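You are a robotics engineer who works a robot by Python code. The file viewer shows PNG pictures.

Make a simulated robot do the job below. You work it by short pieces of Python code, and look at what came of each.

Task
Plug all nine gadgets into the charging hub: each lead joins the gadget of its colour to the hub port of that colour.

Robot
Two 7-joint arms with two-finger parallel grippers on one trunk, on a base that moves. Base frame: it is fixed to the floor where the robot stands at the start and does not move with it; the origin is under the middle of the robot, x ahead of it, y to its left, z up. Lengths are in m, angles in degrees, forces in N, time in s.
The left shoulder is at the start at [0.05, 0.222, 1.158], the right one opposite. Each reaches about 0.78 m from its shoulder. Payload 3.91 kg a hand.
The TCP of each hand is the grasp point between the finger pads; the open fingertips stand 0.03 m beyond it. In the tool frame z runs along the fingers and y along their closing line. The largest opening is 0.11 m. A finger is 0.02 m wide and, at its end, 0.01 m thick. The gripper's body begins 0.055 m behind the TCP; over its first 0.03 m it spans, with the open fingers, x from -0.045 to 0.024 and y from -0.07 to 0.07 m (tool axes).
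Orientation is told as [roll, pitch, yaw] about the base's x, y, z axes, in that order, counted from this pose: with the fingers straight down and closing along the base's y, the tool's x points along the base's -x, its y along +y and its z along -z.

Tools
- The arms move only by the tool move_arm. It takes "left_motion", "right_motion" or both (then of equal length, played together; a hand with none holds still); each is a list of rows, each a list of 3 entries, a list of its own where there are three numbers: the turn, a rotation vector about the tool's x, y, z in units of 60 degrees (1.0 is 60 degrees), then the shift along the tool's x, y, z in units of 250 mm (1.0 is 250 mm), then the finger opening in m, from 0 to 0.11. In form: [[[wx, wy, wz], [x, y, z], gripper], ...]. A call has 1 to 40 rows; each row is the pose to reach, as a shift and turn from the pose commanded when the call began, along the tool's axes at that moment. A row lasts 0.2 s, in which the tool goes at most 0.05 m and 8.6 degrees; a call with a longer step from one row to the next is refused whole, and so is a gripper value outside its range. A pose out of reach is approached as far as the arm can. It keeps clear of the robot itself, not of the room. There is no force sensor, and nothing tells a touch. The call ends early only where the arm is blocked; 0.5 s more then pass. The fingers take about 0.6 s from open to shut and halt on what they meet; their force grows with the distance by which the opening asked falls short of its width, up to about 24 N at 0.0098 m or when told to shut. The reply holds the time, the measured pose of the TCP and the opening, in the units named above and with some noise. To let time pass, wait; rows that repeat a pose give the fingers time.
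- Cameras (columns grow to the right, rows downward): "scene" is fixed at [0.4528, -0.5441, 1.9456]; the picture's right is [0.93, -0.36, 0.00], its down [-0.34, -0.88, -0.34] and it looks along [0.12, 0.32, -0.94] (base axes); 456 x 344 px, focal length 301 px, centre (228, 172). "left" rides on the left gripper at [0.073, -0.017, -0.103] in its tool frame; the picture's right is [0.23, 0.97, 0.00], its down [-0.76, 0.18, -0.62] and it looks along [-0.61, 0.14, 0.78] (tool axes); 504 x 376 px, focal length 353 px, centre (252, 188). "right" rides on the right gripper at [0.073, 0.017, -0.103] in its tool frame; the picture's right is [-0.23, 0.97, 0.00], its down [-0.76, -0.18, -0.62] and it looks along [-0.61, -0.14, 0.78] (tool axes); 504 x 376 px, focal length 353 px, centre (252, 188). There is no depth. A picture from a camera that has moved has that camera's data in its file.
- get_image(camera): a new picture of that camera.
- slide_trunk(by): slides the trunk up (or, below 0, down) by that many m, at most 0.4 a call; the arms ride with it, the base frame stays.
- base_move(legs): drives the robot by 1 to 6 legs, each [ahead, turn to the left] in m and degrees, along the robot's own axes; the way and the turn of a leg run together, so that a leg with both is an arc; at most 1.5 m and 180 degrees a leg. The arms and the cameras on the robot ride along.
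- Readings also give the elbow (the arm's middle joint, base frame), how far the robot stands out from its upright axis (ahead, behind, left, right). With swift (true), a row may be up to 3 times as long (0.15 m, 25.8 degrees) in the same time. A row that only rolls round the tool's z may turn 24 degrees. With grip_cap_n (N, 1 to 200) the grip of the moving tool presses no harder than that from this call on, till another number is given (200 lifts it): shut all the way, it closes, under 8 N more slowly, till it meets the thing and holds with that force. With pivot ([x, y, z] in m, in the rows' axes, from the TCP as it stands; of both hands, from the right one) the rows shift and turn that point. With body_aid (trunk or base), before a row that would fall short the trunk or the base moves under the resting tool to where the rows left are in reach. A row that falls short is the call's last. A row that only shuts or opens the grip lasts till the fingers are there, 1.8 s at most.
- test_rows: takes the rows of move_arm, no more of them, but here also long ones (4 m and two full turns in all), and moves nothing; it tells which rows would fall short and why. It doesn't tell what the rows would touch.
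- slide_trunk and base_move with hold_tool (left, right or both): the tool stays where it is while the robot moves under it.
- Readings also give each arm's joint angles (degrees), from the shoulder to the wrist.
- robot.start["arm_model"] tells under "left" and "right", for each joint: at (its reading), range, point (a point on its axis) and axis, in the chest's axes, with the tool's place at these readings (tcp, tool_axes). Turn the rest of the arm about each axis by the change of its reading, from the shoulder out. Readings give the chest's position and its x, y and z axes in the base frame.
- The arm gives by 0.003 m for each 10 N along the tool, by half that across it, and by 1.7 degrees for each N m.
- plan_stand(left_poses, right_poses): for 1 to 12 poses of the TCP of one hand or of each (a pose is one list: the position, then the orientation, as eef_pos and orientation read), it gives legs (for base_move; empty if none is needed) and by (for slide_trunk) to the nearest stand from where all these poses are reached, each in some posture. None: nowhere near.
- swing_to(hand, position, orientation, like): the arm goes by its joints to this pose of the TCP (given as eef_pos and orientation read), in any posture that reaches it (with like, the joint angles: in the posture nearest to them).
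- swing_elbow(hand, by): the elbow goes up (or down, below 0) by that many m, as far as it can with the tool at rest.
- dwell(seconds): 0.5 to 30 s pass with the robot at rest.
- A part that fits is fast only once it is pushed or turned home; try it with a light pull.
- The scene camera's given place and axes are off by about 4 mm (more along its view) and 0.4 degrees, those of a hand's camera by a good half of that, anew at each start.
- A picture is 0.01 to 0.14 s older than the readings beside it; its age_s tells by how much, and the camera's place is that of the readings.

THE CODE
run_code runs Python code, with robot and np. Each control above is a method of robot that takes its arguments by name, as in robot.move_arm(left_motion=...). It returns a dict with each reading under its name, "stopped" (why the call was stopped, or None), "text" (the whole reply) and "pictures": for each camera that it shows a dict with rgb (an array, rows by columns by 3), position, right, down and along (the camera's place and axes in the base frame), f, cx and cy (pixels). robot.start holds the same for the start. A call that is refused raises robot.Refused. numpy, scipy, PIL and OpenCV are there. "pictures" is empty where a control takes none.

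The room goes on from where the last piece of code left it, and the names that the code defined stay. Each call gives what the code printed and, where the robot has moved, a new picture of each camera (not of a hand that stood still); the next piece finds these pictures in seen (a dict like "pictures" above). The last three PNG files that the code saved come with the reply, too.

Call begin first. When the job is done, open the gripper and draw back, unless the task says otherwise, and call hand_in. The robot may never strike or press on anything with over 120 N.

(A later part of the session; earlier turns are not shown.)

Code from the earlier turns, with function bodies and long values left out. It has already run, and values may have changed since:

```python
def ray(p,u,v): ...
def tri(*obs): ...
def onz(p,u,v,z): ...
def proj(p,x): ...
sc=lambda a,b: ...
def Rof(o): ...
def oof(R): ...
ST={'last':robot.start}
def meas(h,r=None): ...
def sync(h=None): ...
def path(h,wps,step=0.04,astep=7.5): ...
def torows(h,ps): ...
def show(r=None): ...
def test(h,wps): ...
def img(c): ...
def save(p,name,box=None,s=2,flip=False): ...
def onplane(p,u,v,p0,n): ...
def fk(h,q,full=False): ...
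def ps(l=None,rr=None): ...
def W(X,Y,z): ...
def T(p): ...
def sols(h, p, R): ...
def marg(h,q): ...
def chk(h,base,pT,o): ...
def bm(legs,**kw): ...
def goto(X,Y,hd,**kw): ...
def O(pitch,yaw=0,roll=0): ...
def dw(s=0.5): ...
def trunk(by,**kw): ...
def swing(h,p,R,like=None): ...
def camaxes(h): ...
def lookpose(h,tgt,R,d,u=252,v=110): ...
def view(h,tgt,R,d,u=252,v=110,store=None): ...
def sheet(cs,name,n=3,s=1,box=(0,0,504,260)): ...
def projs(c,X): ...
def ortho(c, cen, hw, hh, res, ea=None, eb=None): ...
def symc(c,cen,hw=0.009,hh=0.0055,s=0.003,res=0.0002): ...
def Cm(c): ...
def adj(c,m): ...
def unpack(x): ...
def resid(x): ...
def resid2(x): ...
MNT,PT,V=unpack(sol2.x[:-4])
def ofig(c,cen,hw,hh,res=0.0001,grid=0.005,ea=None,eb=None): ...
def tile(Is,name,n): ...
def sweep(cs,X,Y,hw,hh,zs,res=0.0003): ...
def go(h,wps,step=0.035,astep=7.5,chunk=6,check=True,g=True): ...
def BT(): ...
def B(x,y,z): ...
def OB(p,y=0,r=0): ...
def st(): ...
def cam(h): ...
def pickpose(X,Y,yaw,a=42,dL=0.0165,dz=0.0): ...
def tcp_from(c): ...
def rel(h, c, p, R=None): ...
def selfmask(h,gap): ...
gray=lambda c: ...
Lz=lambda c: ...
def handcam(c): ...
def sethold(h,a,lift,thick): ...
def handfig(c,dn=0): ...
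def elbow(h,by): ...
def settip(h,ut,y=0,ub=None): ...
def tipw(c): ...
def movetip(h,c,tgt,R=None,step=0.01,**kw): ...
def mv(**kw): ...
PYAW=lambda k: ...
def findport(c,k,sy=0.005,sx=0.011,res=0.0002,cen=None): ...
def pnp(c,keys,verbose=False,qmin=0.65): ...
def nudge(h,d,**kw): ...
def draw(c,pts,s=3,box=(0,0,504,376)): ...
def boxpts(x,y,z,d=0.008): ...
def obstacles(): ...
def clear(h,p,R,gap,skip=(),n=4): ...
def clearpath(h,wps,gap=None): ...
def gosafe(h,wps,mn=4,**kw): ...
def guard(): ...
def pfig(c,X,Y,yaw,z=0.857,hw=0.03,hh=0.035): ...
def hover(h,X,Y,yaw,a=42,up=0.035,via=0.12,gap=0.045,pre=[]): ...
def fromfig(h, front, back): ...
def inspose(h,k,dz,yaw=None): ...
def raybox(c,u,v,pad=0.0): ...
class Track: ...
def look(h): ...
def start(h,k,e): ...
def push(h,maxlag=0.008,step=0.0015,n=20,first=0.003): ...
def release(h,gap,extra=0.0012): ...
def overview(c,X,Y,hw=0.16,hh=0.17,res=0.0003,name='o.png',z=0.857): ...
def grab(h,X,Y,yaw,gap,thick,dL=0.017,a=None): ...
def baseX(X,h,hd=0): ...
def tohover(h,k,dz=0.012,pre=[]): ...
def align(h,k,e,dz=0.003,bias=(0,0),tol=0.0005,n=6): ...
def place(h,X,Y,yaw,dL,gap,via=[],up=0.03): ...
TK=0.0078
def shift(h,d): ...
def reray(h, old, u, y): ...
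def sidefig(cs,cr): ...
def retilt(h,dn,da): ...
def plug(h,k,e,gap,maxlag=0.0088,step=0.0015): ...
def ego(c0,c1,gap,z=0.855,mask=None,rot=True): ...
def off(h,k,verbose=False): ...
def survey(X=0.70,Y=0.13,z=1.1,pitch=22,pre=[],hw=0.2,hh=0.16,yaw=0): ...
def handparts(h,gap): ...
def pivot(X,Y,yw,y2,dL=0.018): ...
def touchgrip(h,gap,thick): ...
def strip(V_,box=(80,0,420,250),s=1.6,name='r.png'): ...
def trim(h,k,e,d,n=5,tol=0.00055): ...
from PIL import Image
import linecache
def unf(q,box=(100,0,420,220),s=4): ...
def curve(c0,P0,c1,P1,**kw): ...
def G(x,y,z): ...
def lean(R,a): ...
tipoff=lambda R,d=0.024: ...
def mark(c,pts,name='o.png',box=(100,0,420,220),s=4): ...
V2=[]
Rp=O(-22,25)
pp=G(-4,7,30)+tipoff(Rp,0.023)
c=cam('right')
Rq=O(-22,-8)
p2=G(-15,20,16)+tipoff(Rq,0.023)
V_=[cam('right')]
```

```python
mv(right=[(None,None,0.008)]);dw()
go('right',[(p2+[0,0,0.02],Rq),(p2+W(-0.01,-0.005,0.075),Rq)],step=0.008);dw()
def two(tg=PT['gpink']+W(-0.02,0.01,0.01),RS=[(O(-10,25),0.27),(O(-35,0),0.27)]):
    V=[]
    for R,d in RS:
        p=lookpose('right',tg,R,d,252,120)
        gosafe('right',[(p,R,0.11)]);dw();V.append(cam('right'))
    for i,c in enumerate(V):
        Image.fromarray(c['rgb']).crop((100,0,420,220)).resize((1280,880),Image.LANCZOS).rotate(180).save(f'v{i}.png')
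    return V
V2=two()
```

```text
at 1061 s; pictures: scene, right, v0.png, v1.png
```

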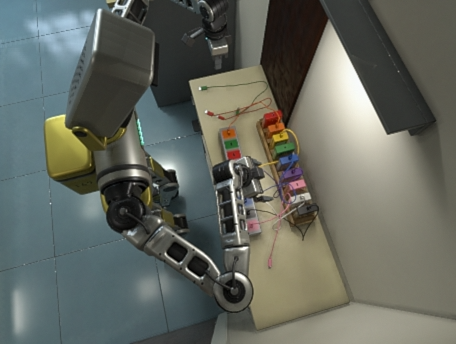

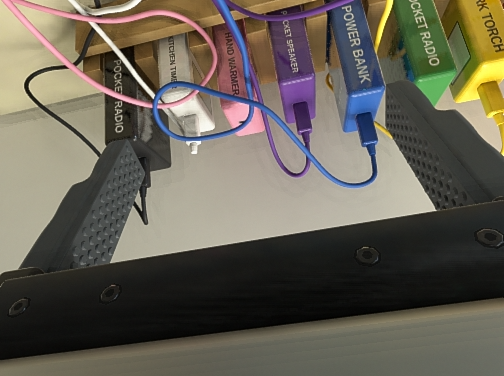

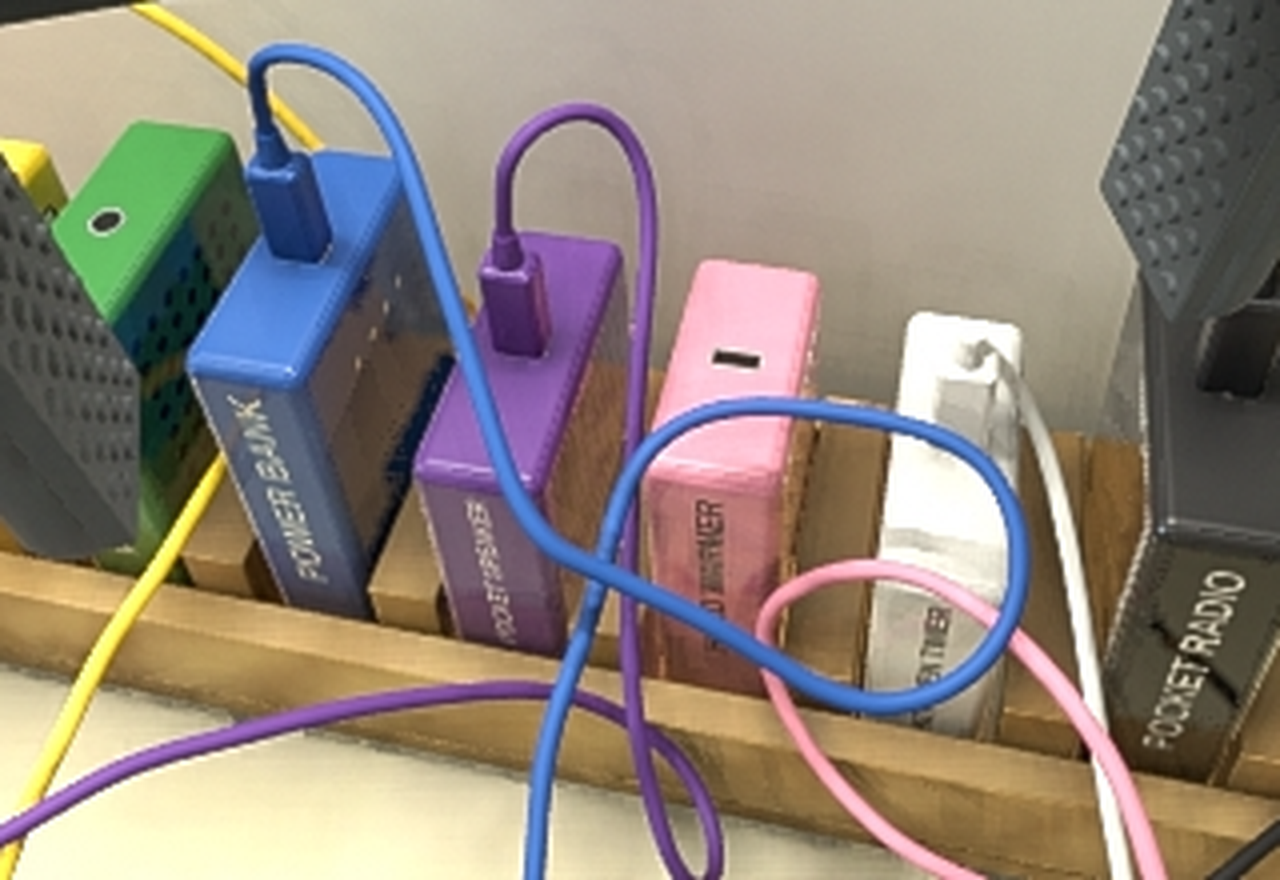

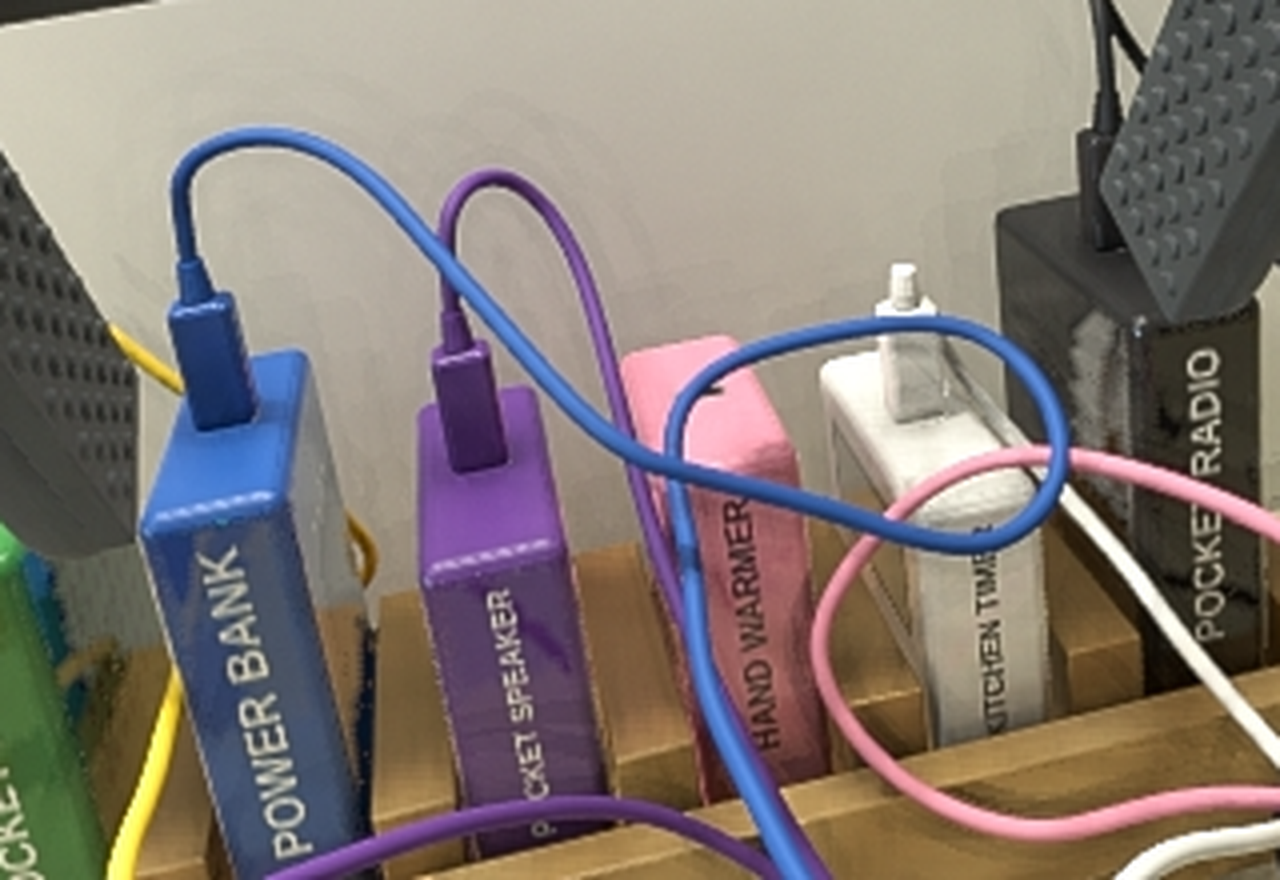

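```python
hover('right',0.659,-0.485,69,pre=[(W(0.67,-0.35,1.10),O(5,30),0.045)])
```

```text
grasp clearance [(4.1, 'box', 'hub'), (18.6, 'rail', 'plughpink'), (20.1, 'rail', 'hub'), (27.5, 'box', 'plughpink')]
left [0.6485 0.1574 1.1777] [ 0.1 -0.2 -0.1] 0.0242 [111.1, 55.1, -87.7, 112.9, 109.0, -103.1, 60.1] elb [0.4937 0.3901 1.296 ]
right [ 0.6704 -0.4605  0.9146] [ 0.  42.  68.9] 0.0451 [87.2, 48.8, -119.7, 92.1, 70.7, -97.3, -20.5] elb [ 0.5268 -0.4959  1.2093]
base [ 0.2692 -0.0602 -0.1   ] chest z 1.227 t 1068.2
at 1068 s; pictures: scene, right, o.png
```

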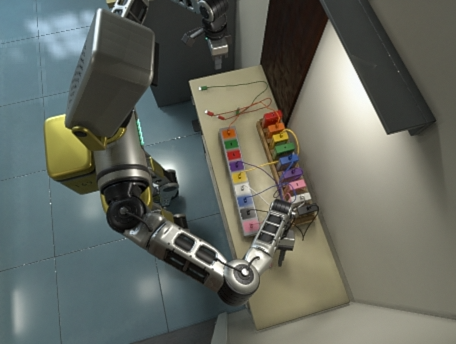

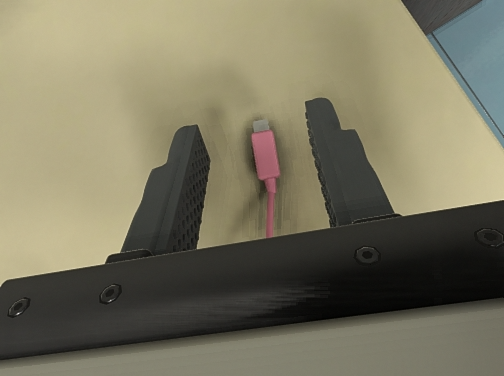

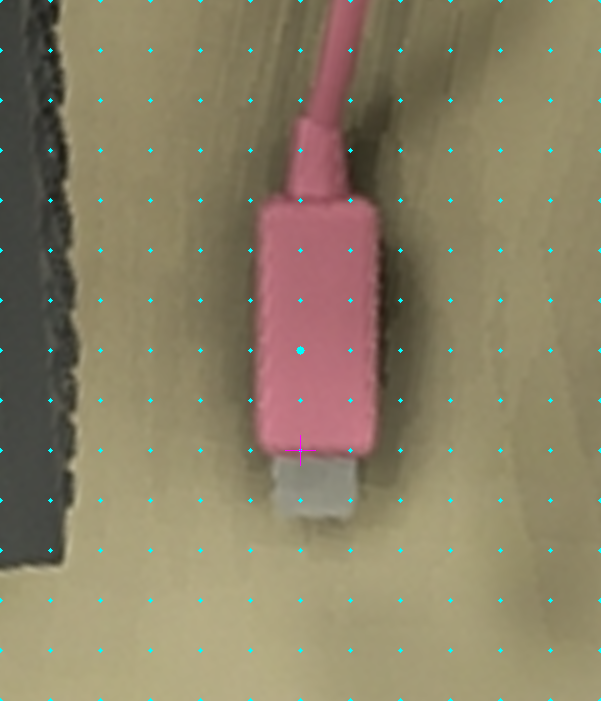

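```python
grab('right',*fromfig('right',(316,453),(319,201)),0.021,TK,dL=0.018,a=40.5)
```

```text
[ 0.6604 -0.4859 68.3179] [(5.1, 'box', 'hub'), (21.2, 'rail', 'plughpink'), (21.5, 'rail', 'hub'), (30.5, 'box', 'plughpink')]
descent [852.  851.6 850.7 851.2 849.2 850.3 849.3 849.2 849.2] 58
gap 0.0111 lift 0.0006487160353253474 a 40.81129162658471 ori [-0.1243 40.8106 62.162 ]
gap 0.0111
at 1077 s; pictures: scene, right, o.png
```

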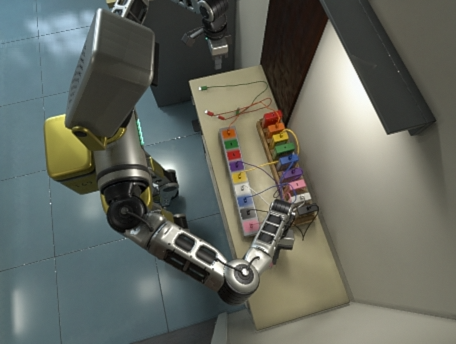

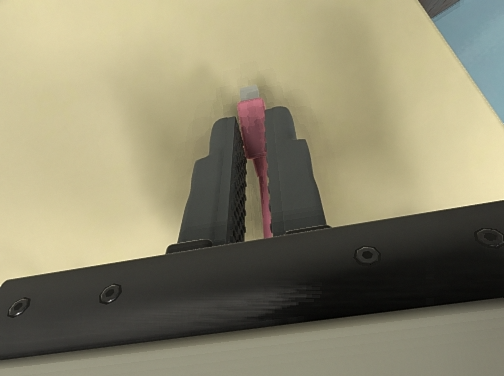

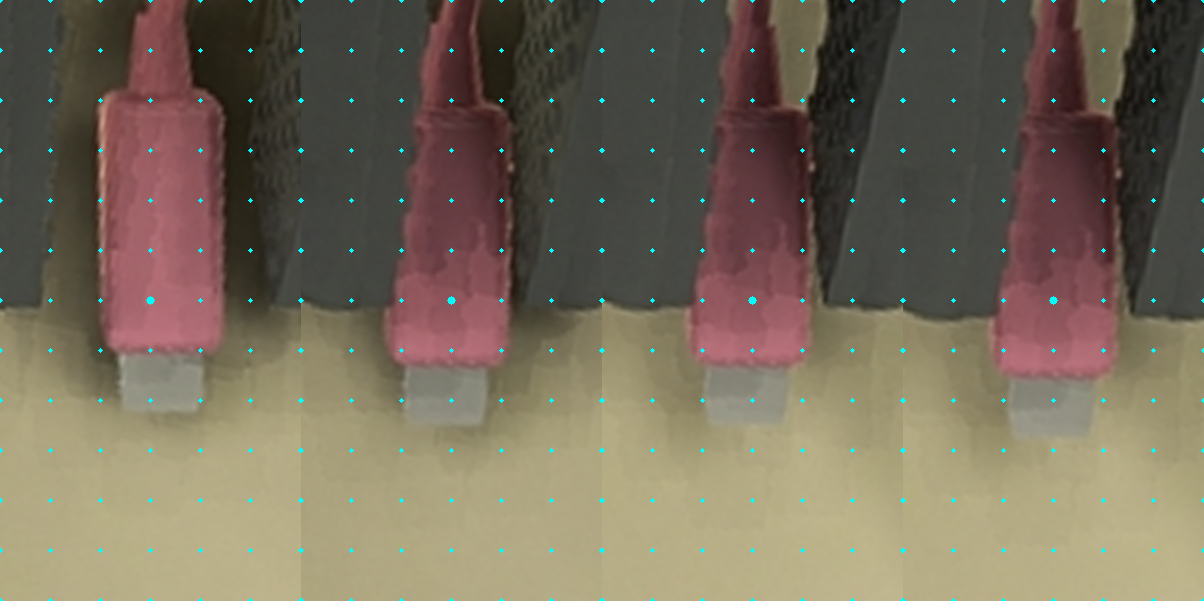

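```python
settip('right',0.0282,0.0004,0.0215)
e=tohover('right','gpink',dz=0.025,pre=[(W(0.67,-0.45,1.03),O(30,60)),(W(0.66,-0.33,1.09),O(0,20)),(W(0.66,-0.22,1.09),O(-22,0)),(W(0.74,-0.23,1.08),O(-44,0))])
save(e,'r.png',(20,0,500,200),3,True)
```

```text
seated clearance [(4.7, 'fing', 'gpink'), (15.5, 'fing', 'gpurple'), (17.1, 'fing', 'pluggwhite'), (18.0, 'fing', 'pluggpurple')]
gpink [ 1.6 -0.2  0. ] 0.48
  tip [ 0.28  0.38 24.43] ori [ -0.3 -49.1  -0.3] []
left [0.6485 0.1575 1.1774] [ 0.1 -0.2 -0.1] 0.0242 [111.0, 55.1, -87.7, 113.0, 108.9, -103.0, 60.1] elb [0.4937 0.3897 1.298 ]
right [ 0.7959 -0.2544  1.0243] [ -0.1 -49.1  -0.3] 0.0111 [88.8, 49.9, -105.1, 116.0, 31.0, -64.2, 86.2] elb [ 0.5235 -0.5017  1.2212]
base [ 0.2692 -0.0602 -0.1   ] chest z 1.2288 t 1084.2
at 1084 s; pictures: scene, right, o.png, r.png
```

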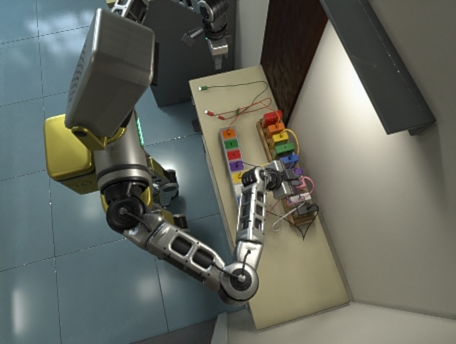

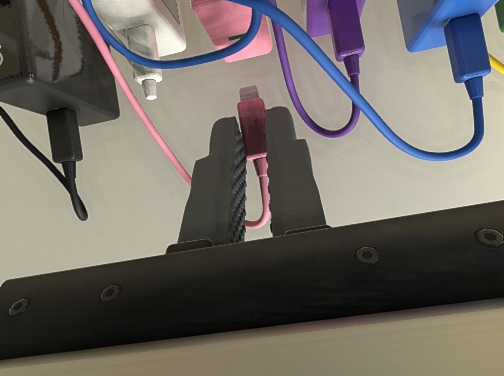

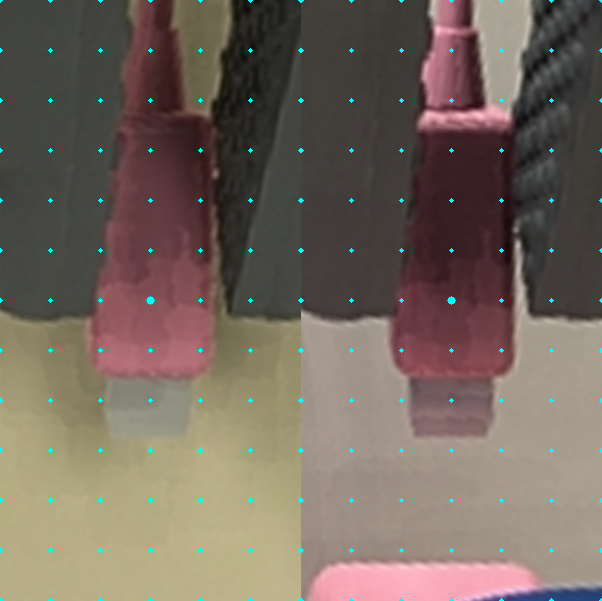

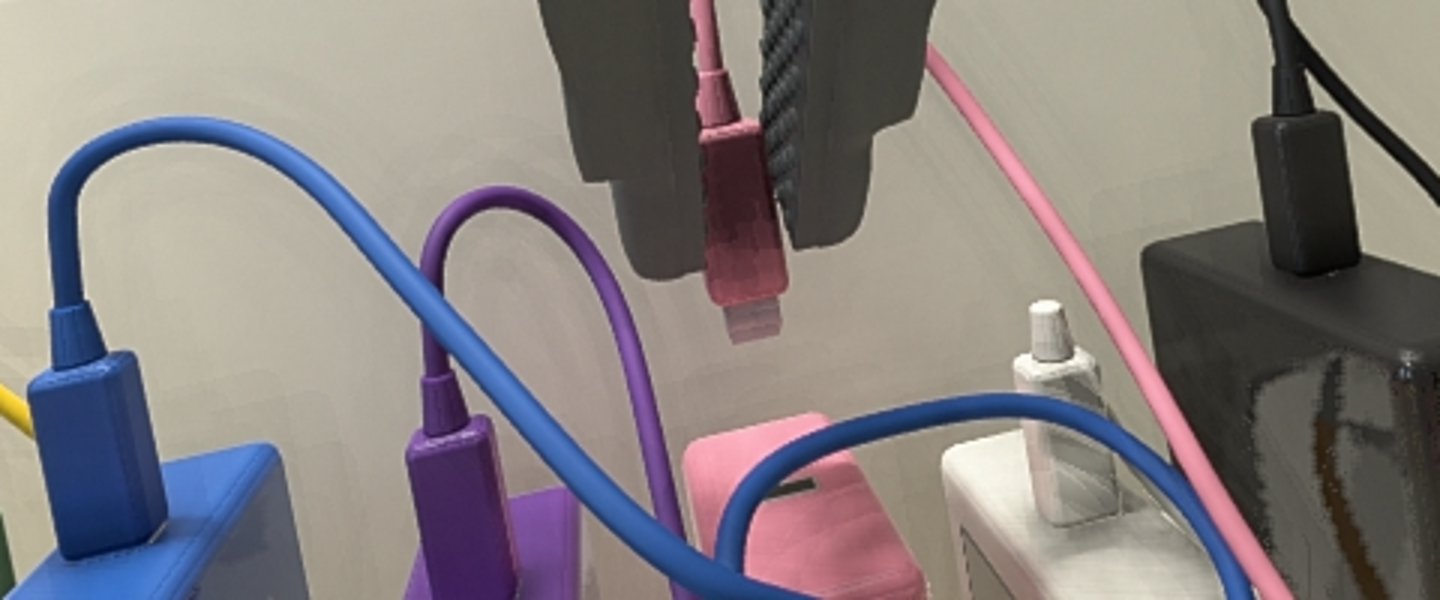

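```python
V_=[]
for dz in (-0.008,-0.007):
    nudge('right',[0,0,dz]);dw();e,d=off('right','gpink',True);V_.append(e)
sheet(V_,'r.png',2,6,(190,20,320,150))
```

```text
gpink [ 0.3 -2.8  0. ] 0.61
  tip [-0.76  0.86 16.7 ] ori [ -0.4 -49.1  -0.1] []
gpink [-0.6 -0.6  0. ] 0.74
  tip [0.16 0.38 9.67] ori [ -0.4 -49.1  -0.1] [('gpink', 0.0)]
at 1087 s; pictures: scene, right, r.png
```

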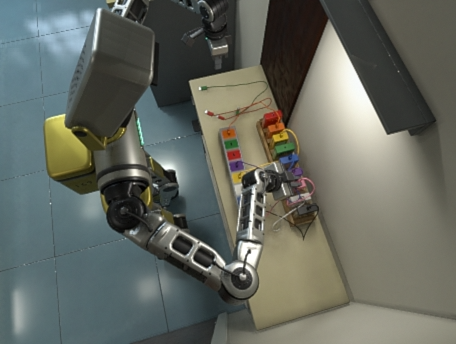

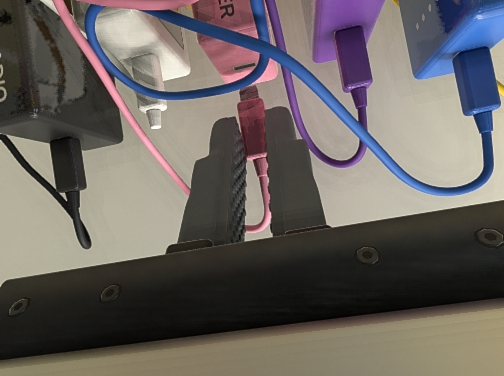

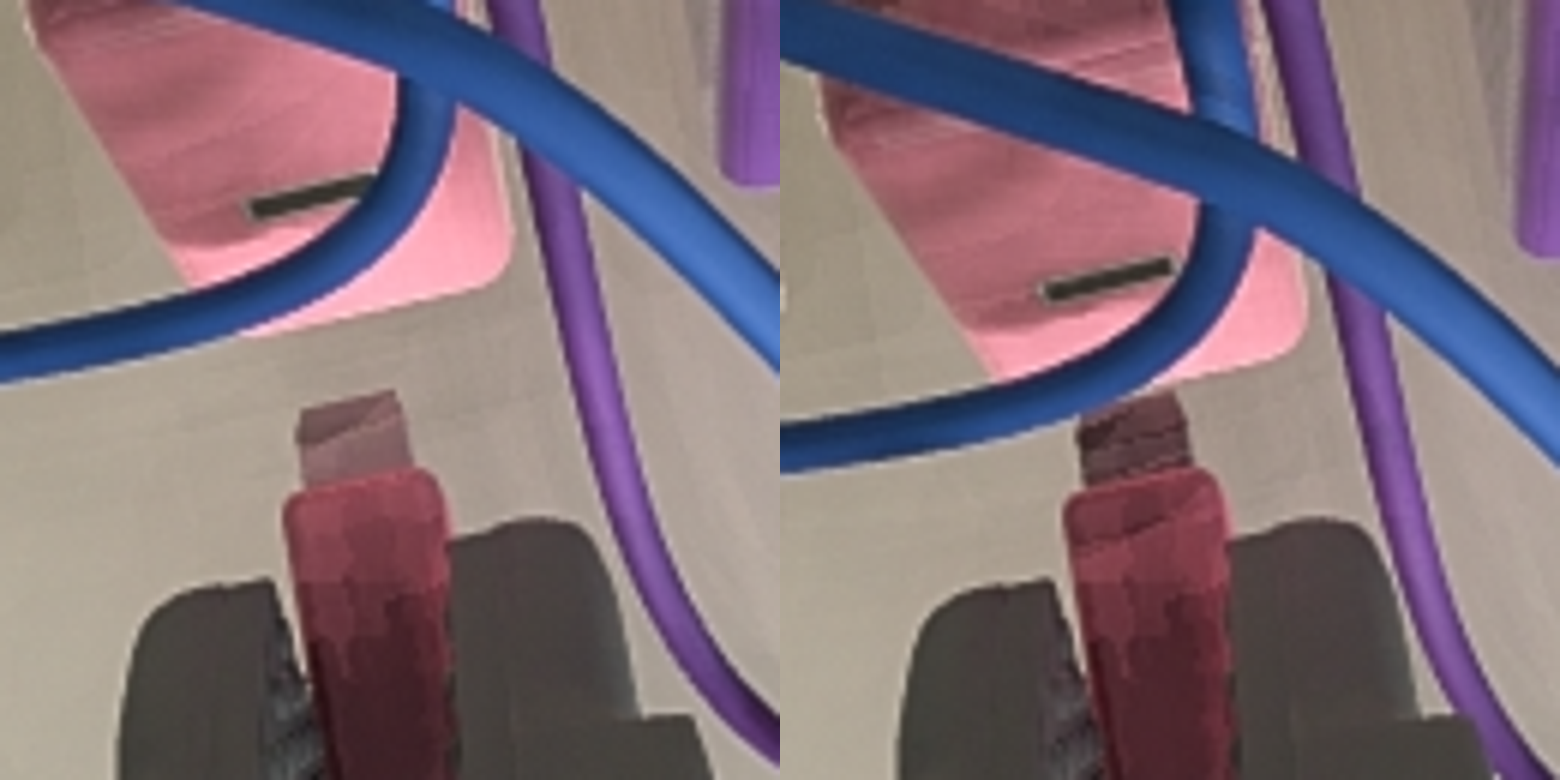

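```python
e,d=align('right','gpink',e)
e,d=trim('right','gpink',e,d)
sheet([e],'r.png',1,7,(190,30,320,150))
```

```text
tip [-0.81 -0.64  3.5 ] ori [  0.5 -49.3  -0.8] [('gpink', 0.0)]
  tip [-0.77 -0.83  3.66] ori [  0.4 -49.3  -0.8] [('gpink', 0.0)]
  tip [ 1.26 -0.26  2.25] ori [  0.5 -49.3  -0.8] [('gpink', 0.0)]
  tip [0.47 0.09 2.16] ori [  0.5 -49.4  -0.8] [('gpink', 0.0)]
at 1091 s; pictures: scene, right, r.png
```

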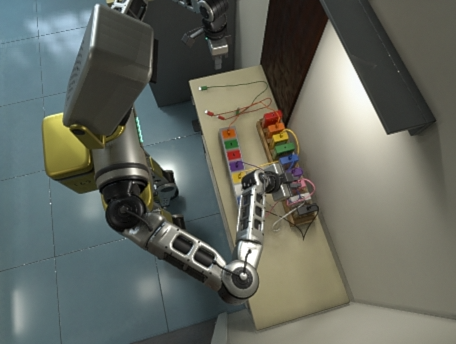

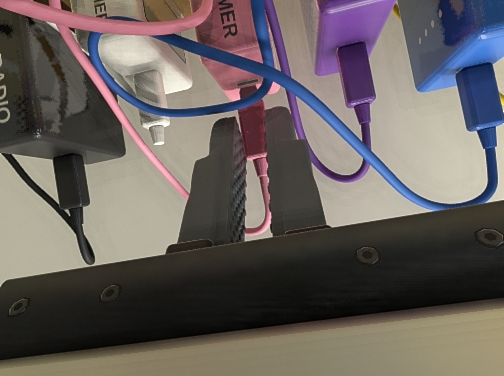

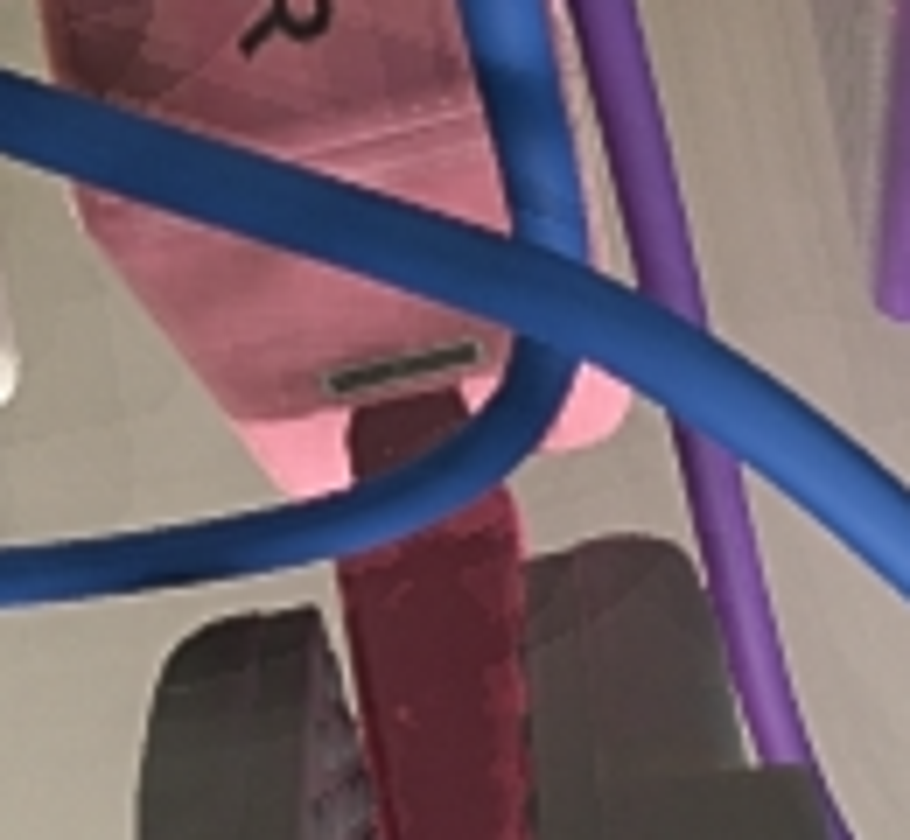

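```python
ok=plug('right','gpink',e,0.019,step=0.0013)
```

```text
cmd -0.3 tip [ 0.72 -0.15  1.01] ori [  0.4 -49.3  -0.8] 96
  cmd -1.6 tip [ 0.65 -0.01  0.5 ] ori [  0.4 -49.4  -0.8] 114
  cmd -2.9 tip [-0.01  0.1  -0.65] ori [  0.4 -49.6  -0.9] 69
  cmd -4.2 tip [ 0.45  0.15 -0.88] ori [  0.5 -49.6  -0.9] 66
  cmd -5.5 tip [ 0.28  0.1  -1.15] ori [  0.5 -49.8  -0.9] 68
  cmd -6.8 tip [ 0.64  0.2  -1.89] ori [  0.4 -50.   -0.8] 63
  cmd -8.1 tip [ 0.67  0.28 -2.28] ori [  0.4 -50.   -0.8] 66
  cmd -9.4 tip [ 0.69  0.36 -2.55] ori [  0.4 -50.1  -0.8] 66
  cmd -10.7 tip [ 0.65  0.48 -3.17] ori [  0.4 -50.3  -0.7] 66
  cmd -12.0 tip [ 0.56  0.41 -5.45] ori [  0.5 -50.1  -0.7] 54
  cmd -13.3 tip [ 0.75  0.47 -6.36] ori [  0.5 -50.1  -0.9] 46
  cmd -14.6 tip [ 0.7   0.48 -6.38] ori [  0.4 -50.1  -0.9] 49
  cmd -15.9 tip [ 0.68  0.46 -6.46] ori [  0.4 -50.4  -0.8] 51
depth 6.46 of 6.7 lag 9.5 True
  cmd -8.7 tip [ 0.17  0.56 -6.45] ori [  0.1 -49.5  -0.7] 55
at 1101 s; pictures: scene, right, r.png
```

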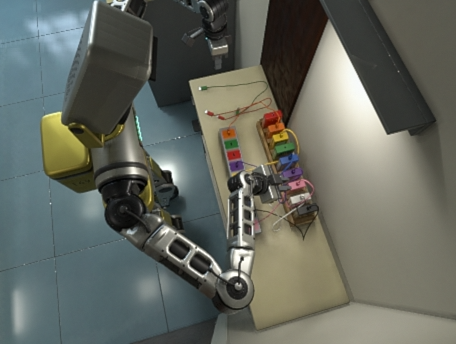

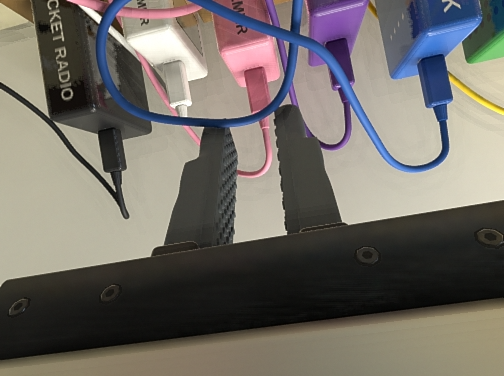

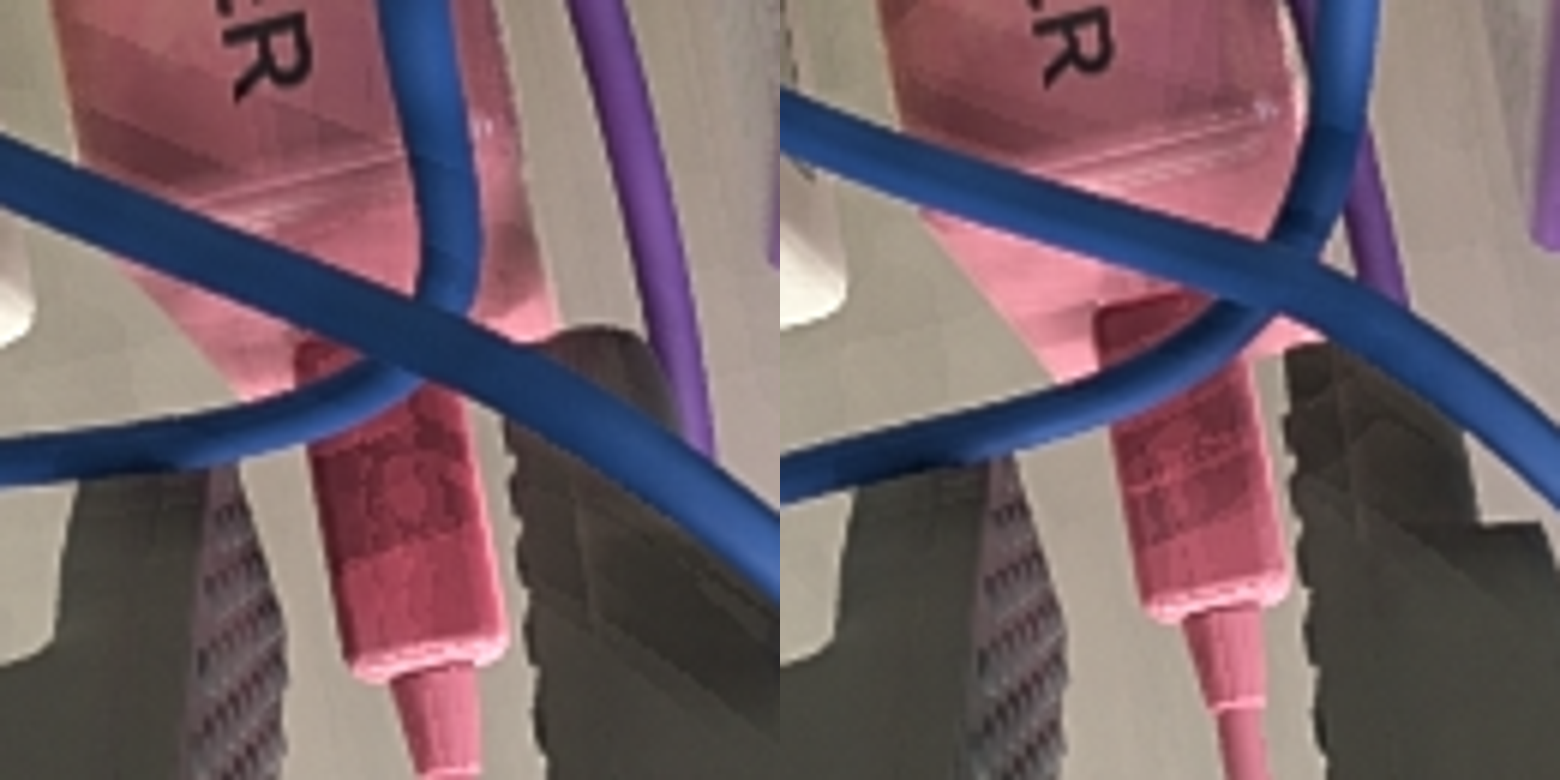

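```python
gosafe('right',[(W(0.75,-0.255,1.09),O(-40)),(W(0.66,-0.22,1.14),O(-15,15),0.11)],step=0.02)
R=O(-22,62);pr=lookpose('right',W(0.75,0.13,0.90),R,0.34,252,110);print(T(pr))
gosafe('right',[(pr,R,0.11)]);dw();cr=cam('right')
Image.fromarray(cr['rgb']).crop((100,0,420,220)).resize((1280,880),Image.LANCZOS).rotate(180).save('v0.png')
gosafe('right',[(W(0.62,-0.2,1.15),O(-10,25),0.11)])
c=survey(0.69,0.15,1.08,18)
```

```text
[0.668  0.0116 1.0606]
at 1112 s; pictures: scene, right, left, v0.png, o.png
```

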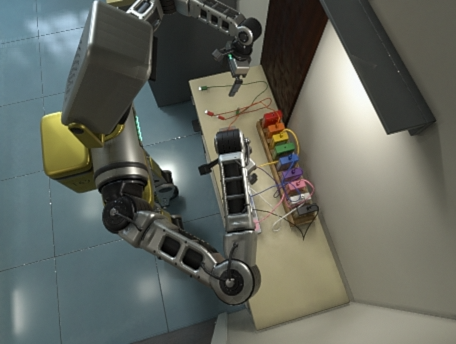

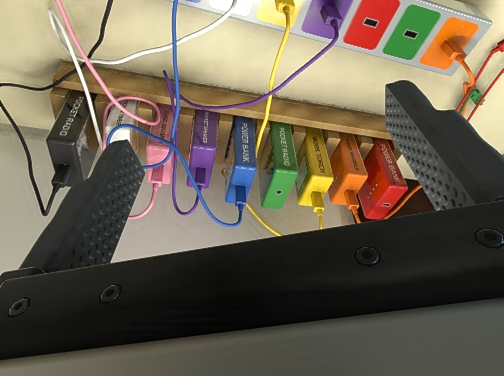

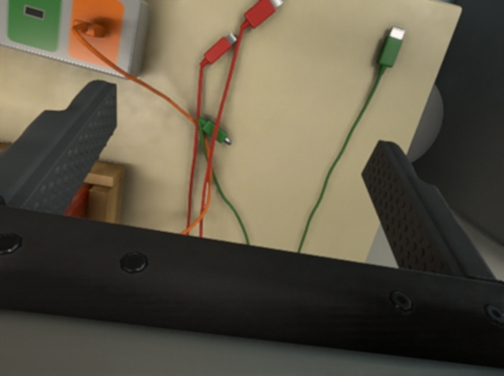

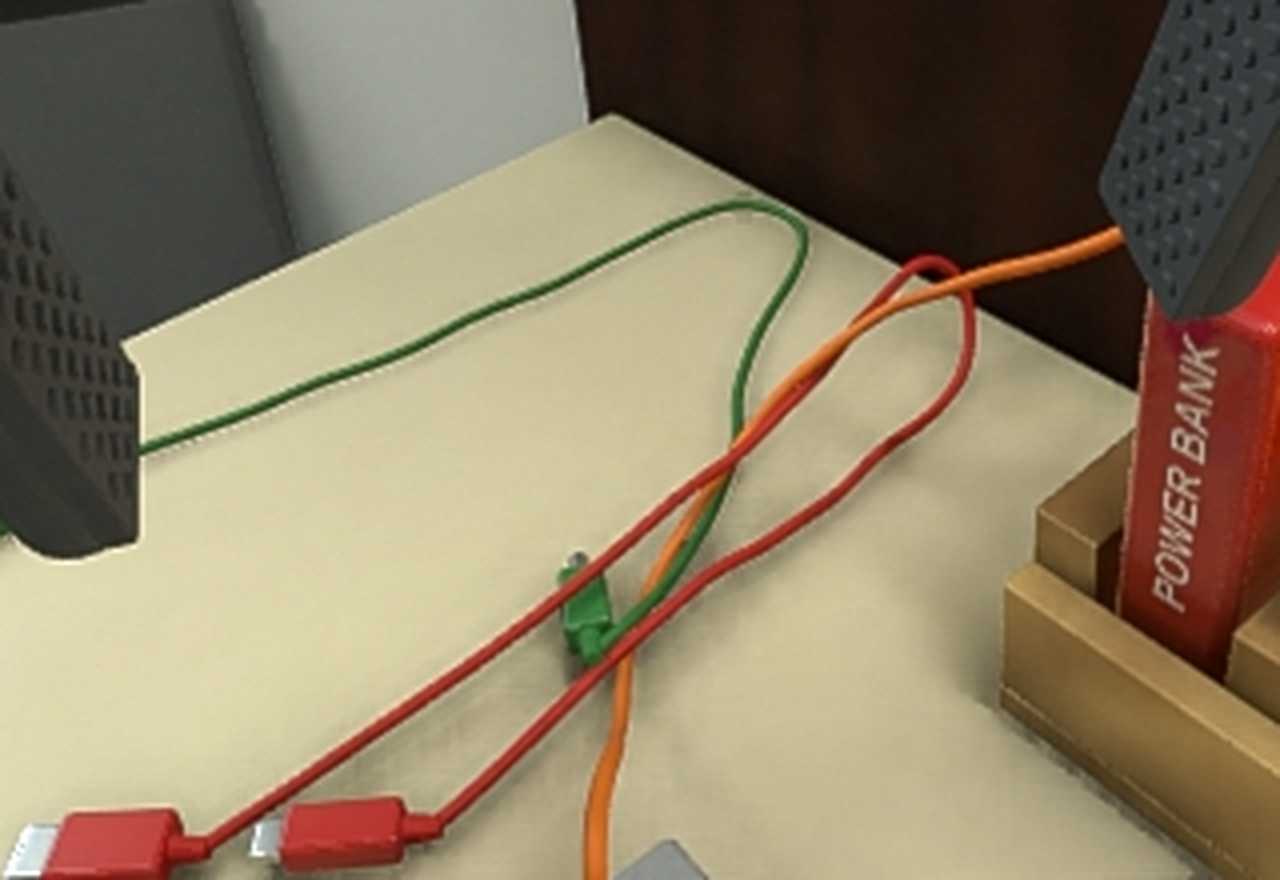

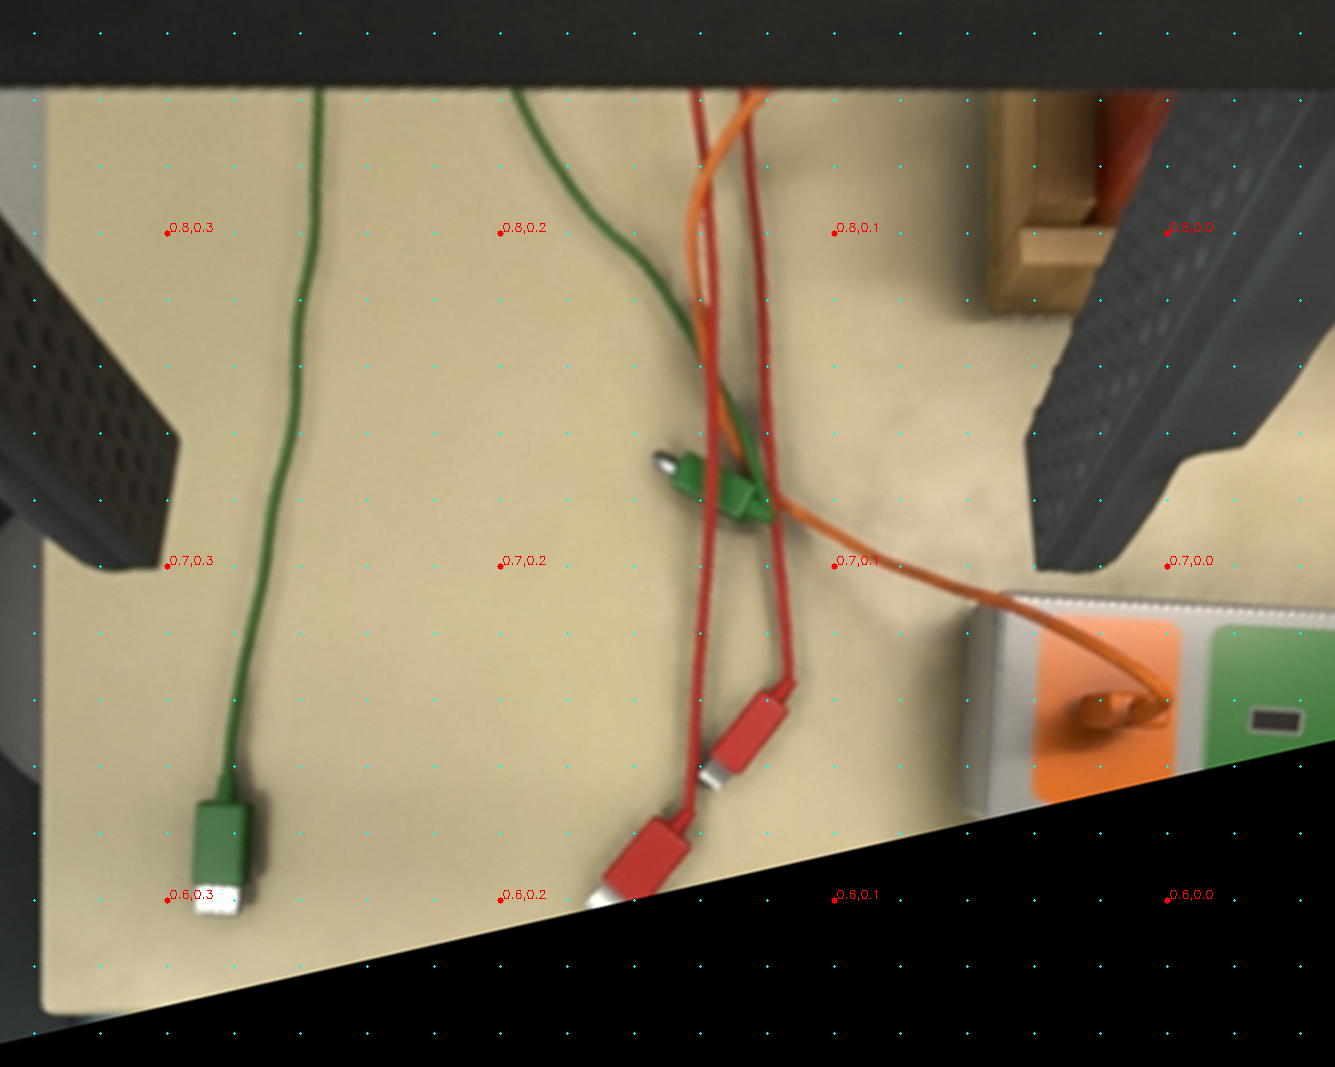

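```python
gosafe('right',[(W(0.60,-0.33,1.17),O(0),0.03)])
hover('left',0.604,0.1645,-41,gap=0.035)
```

```text
grasp clearance [(5.1, 'box', 'hub'), (13.4, 'rail', 'hub'), (14.3, 'rail', 'plughorange'), (18.6, 'box', 'plughorange')]
left [0.6271 0.1449 0.9161] [ -0.1  42.  -41.1] 0.0346 [85.1, 25.5, -119.6, 86.6, 101.6, -97.7, 18.7] elb [0.5938 0.2692 1.2087]
right [ 0.5997 -0.3278  1.1698] [0. 0. 0.] 0.0296 [111.8, 68.8, -89.2, 125.2, 108.9, -102.5, 58.6] elb [ 0.4345 -0.5618  1.2927]
base [ 0.2692 -0.0602 -0.1   ] chest z 1.2438 t 1117.0
at 1117 s; pictures: scene, right, left, o.png
```

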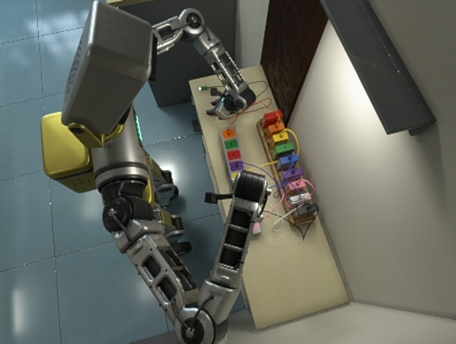

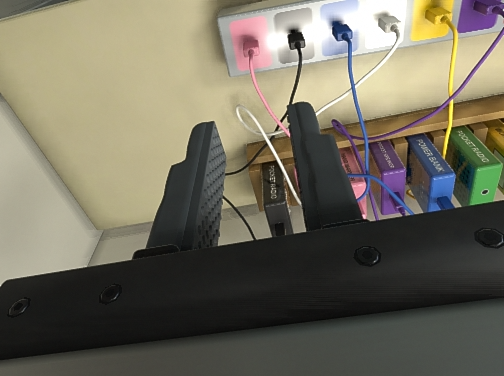

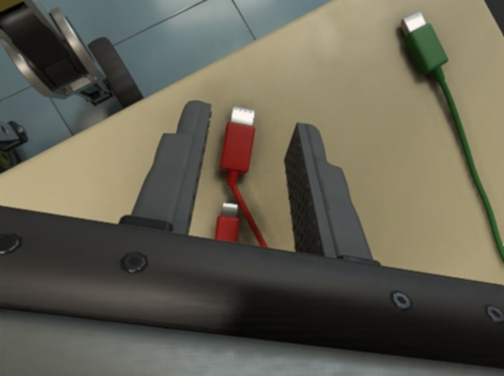

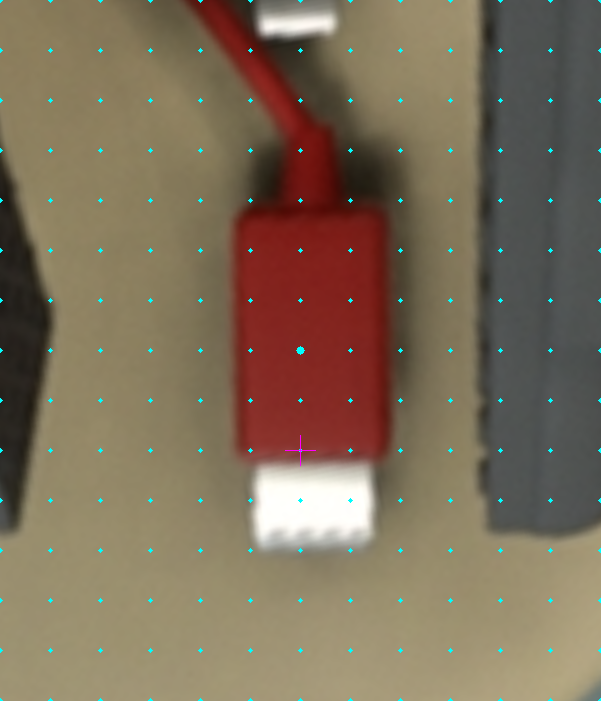

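```python
h='left'
grab(h,*fromfig(h,(314,461),(310,209)),0.024,TK,dL=0.0178,a=41)
```

```text
[  0.6023   0.1642 -40.0906] [(6.2, 'box', 'hub'), (14.5, 'rail', 'hub'), (15.3, 'rail', 'plughorange'), (19.2, 'box', 'plughorange')]
descent [852.  851.8 851.4 851.1 851.  850.9 850.4 850.5 850.4] 44
gap 0.0151 lift 1.5563399210716256e-05 a 41.46327028360506 ori [  0.014   41.4653 -46.5487]
gap 0.0151
at 1126 s; pictures: scene, left, o.png
```

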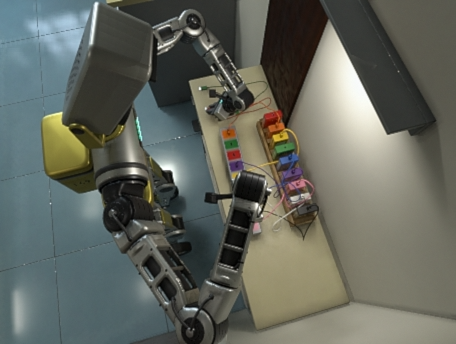

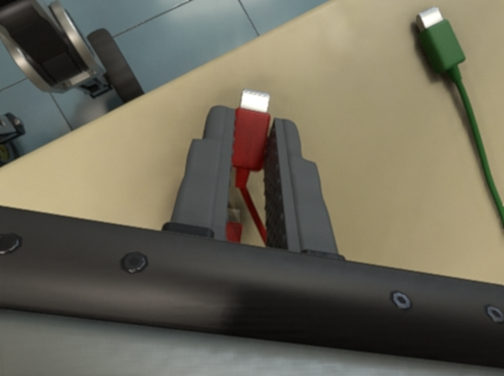

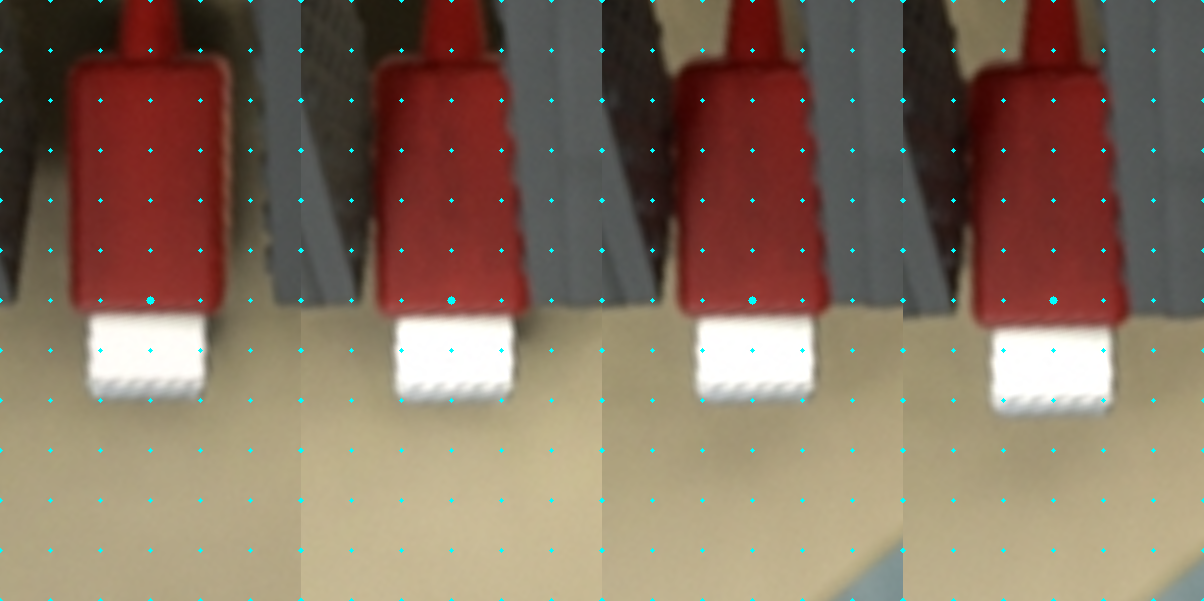

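```python
settip('left',0.026,0.00015,0.0167)
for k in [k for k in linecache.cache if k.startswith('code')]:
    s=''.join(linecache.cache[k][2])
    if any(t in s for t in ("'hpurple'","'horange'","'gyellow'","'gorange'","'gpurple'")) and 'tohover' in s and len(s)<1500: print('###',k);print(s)
```

```text
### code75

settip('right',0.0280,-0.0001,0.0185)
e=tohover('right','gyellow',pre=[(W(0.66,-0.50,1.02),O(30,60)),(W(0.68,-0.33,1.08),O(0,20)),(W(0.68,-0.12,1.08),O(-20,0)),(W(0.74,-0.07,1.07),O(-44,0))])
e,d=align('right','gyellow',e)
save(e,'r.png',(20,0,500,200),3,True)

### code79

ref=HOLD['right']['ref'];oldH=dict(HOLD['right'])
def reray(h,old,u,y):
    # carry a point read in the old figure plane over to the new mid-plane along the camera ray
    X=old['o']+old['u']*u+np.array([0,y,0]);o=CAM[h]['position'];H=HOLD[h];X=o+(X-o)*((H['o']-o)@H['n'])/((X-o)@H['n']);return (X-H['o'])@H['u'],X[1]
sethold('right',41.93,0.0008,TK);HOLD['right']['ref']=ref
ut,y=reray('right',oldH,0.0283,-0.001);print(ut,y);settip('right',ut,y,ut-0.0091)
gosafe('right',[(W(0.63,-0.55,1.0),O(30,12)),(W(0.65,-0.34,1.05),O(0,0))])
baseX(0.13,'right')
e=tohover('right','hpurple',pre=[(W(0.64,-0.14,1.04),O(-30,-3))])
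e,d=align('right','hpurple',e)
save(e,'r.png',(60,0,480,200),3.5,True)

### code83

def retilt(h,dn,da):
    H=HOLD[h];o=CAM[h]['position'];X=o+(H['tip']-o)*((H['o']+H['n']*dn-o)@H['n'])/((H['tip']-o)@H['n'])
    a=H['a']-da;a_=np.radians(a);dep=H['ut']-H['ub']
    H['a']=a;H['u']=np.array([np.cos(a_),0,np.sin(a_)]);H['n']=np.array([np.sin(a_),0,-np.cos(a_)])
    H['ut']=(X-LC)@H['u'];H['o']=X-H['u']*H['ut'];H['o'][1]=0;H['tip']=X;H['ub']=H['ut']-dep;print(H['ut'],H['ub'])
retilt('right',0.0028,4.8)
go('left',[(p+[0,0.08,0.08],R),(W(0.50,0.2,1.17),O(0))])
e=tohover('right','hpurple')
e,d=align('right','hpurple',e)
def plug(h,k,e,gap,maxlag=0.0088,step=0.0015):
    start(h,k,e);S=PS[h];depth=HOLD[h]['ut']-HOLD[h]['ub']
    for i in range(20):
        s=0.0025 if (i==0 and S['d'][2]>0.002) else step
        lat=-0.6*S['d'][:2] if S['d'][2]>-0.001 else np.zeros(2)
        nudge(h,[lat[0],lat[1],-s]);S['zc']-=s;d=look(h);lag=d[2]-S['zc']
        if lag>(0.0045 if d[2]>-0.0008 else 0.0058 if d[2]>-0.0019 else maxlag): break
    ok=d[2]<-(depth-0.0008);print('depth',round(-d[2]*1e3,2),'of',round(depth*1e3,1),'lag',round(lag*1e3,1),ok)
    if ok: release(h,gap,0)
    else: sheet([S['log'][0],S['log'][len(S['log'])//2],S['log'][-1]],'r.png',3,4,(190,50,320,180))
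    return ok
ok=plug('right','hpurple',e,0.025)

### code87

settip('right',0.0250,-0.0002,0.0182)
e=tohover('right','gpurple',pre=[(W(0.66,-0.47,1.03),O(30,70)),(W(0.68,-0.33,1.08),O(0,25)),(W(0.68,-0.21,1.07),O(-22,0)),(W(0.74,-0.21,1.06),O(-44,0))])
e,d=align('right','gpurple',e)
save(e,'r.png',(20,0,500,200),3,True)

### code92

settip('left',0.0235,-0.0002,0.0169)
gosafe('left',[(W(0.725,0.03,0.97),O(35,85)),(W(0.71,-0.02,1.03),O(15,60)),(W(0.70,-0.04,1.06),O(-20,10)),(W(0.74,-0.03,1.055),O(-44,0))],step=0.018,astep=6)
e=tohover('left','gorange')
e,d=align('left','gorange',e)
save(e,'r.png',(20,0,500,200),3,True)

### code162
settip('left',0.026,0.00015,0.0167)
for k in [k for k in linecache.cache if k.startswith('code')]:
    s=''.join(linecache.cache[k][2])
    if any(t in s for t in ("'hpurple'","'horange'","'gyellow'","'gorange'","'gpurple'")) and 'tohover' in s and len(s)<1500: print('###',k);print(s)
at 1126 s; pictures: none, as the robot has not moved
```

```python
gosafe('left',[(W(0.62,0.15,1.00),O(35,-35)),(W(0.63,0.10,1.06),O(5,-20))],step=0.015,astep=6)
baseX(0.13,'left');st()
p,R=inspose('left','hred',0.012)
print(test('left',[(W(0.63,0.0,1.05),O(-30,-8)),(p+[0,0,0.03],R),(p,R),(p-[0,0,0.035],R)]))
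```

```text
left [0.6282 0.0988 1.0595] [  0.1   4.8 -20.2] 0.0151 [100.2, 31.2, -104.4, 82.0, 102.2, -86.8, 28.5] elb [0.4403 0.2931 1.2857]
right [ 0.4597 -0.3281  1.1678] [0.  0.  0.1] 0.0296 [111.9, 68.7, -89.1, 125.1, 109.1, -102.6, 58.6] elb [ 0.2966 -0.5566  1.2895]
base [ 0.132  -0.0644  0.1   ] chest z 1.2422 t 1133.0
every row is in reach
at 1133 s; pictures: scene, right, left
```

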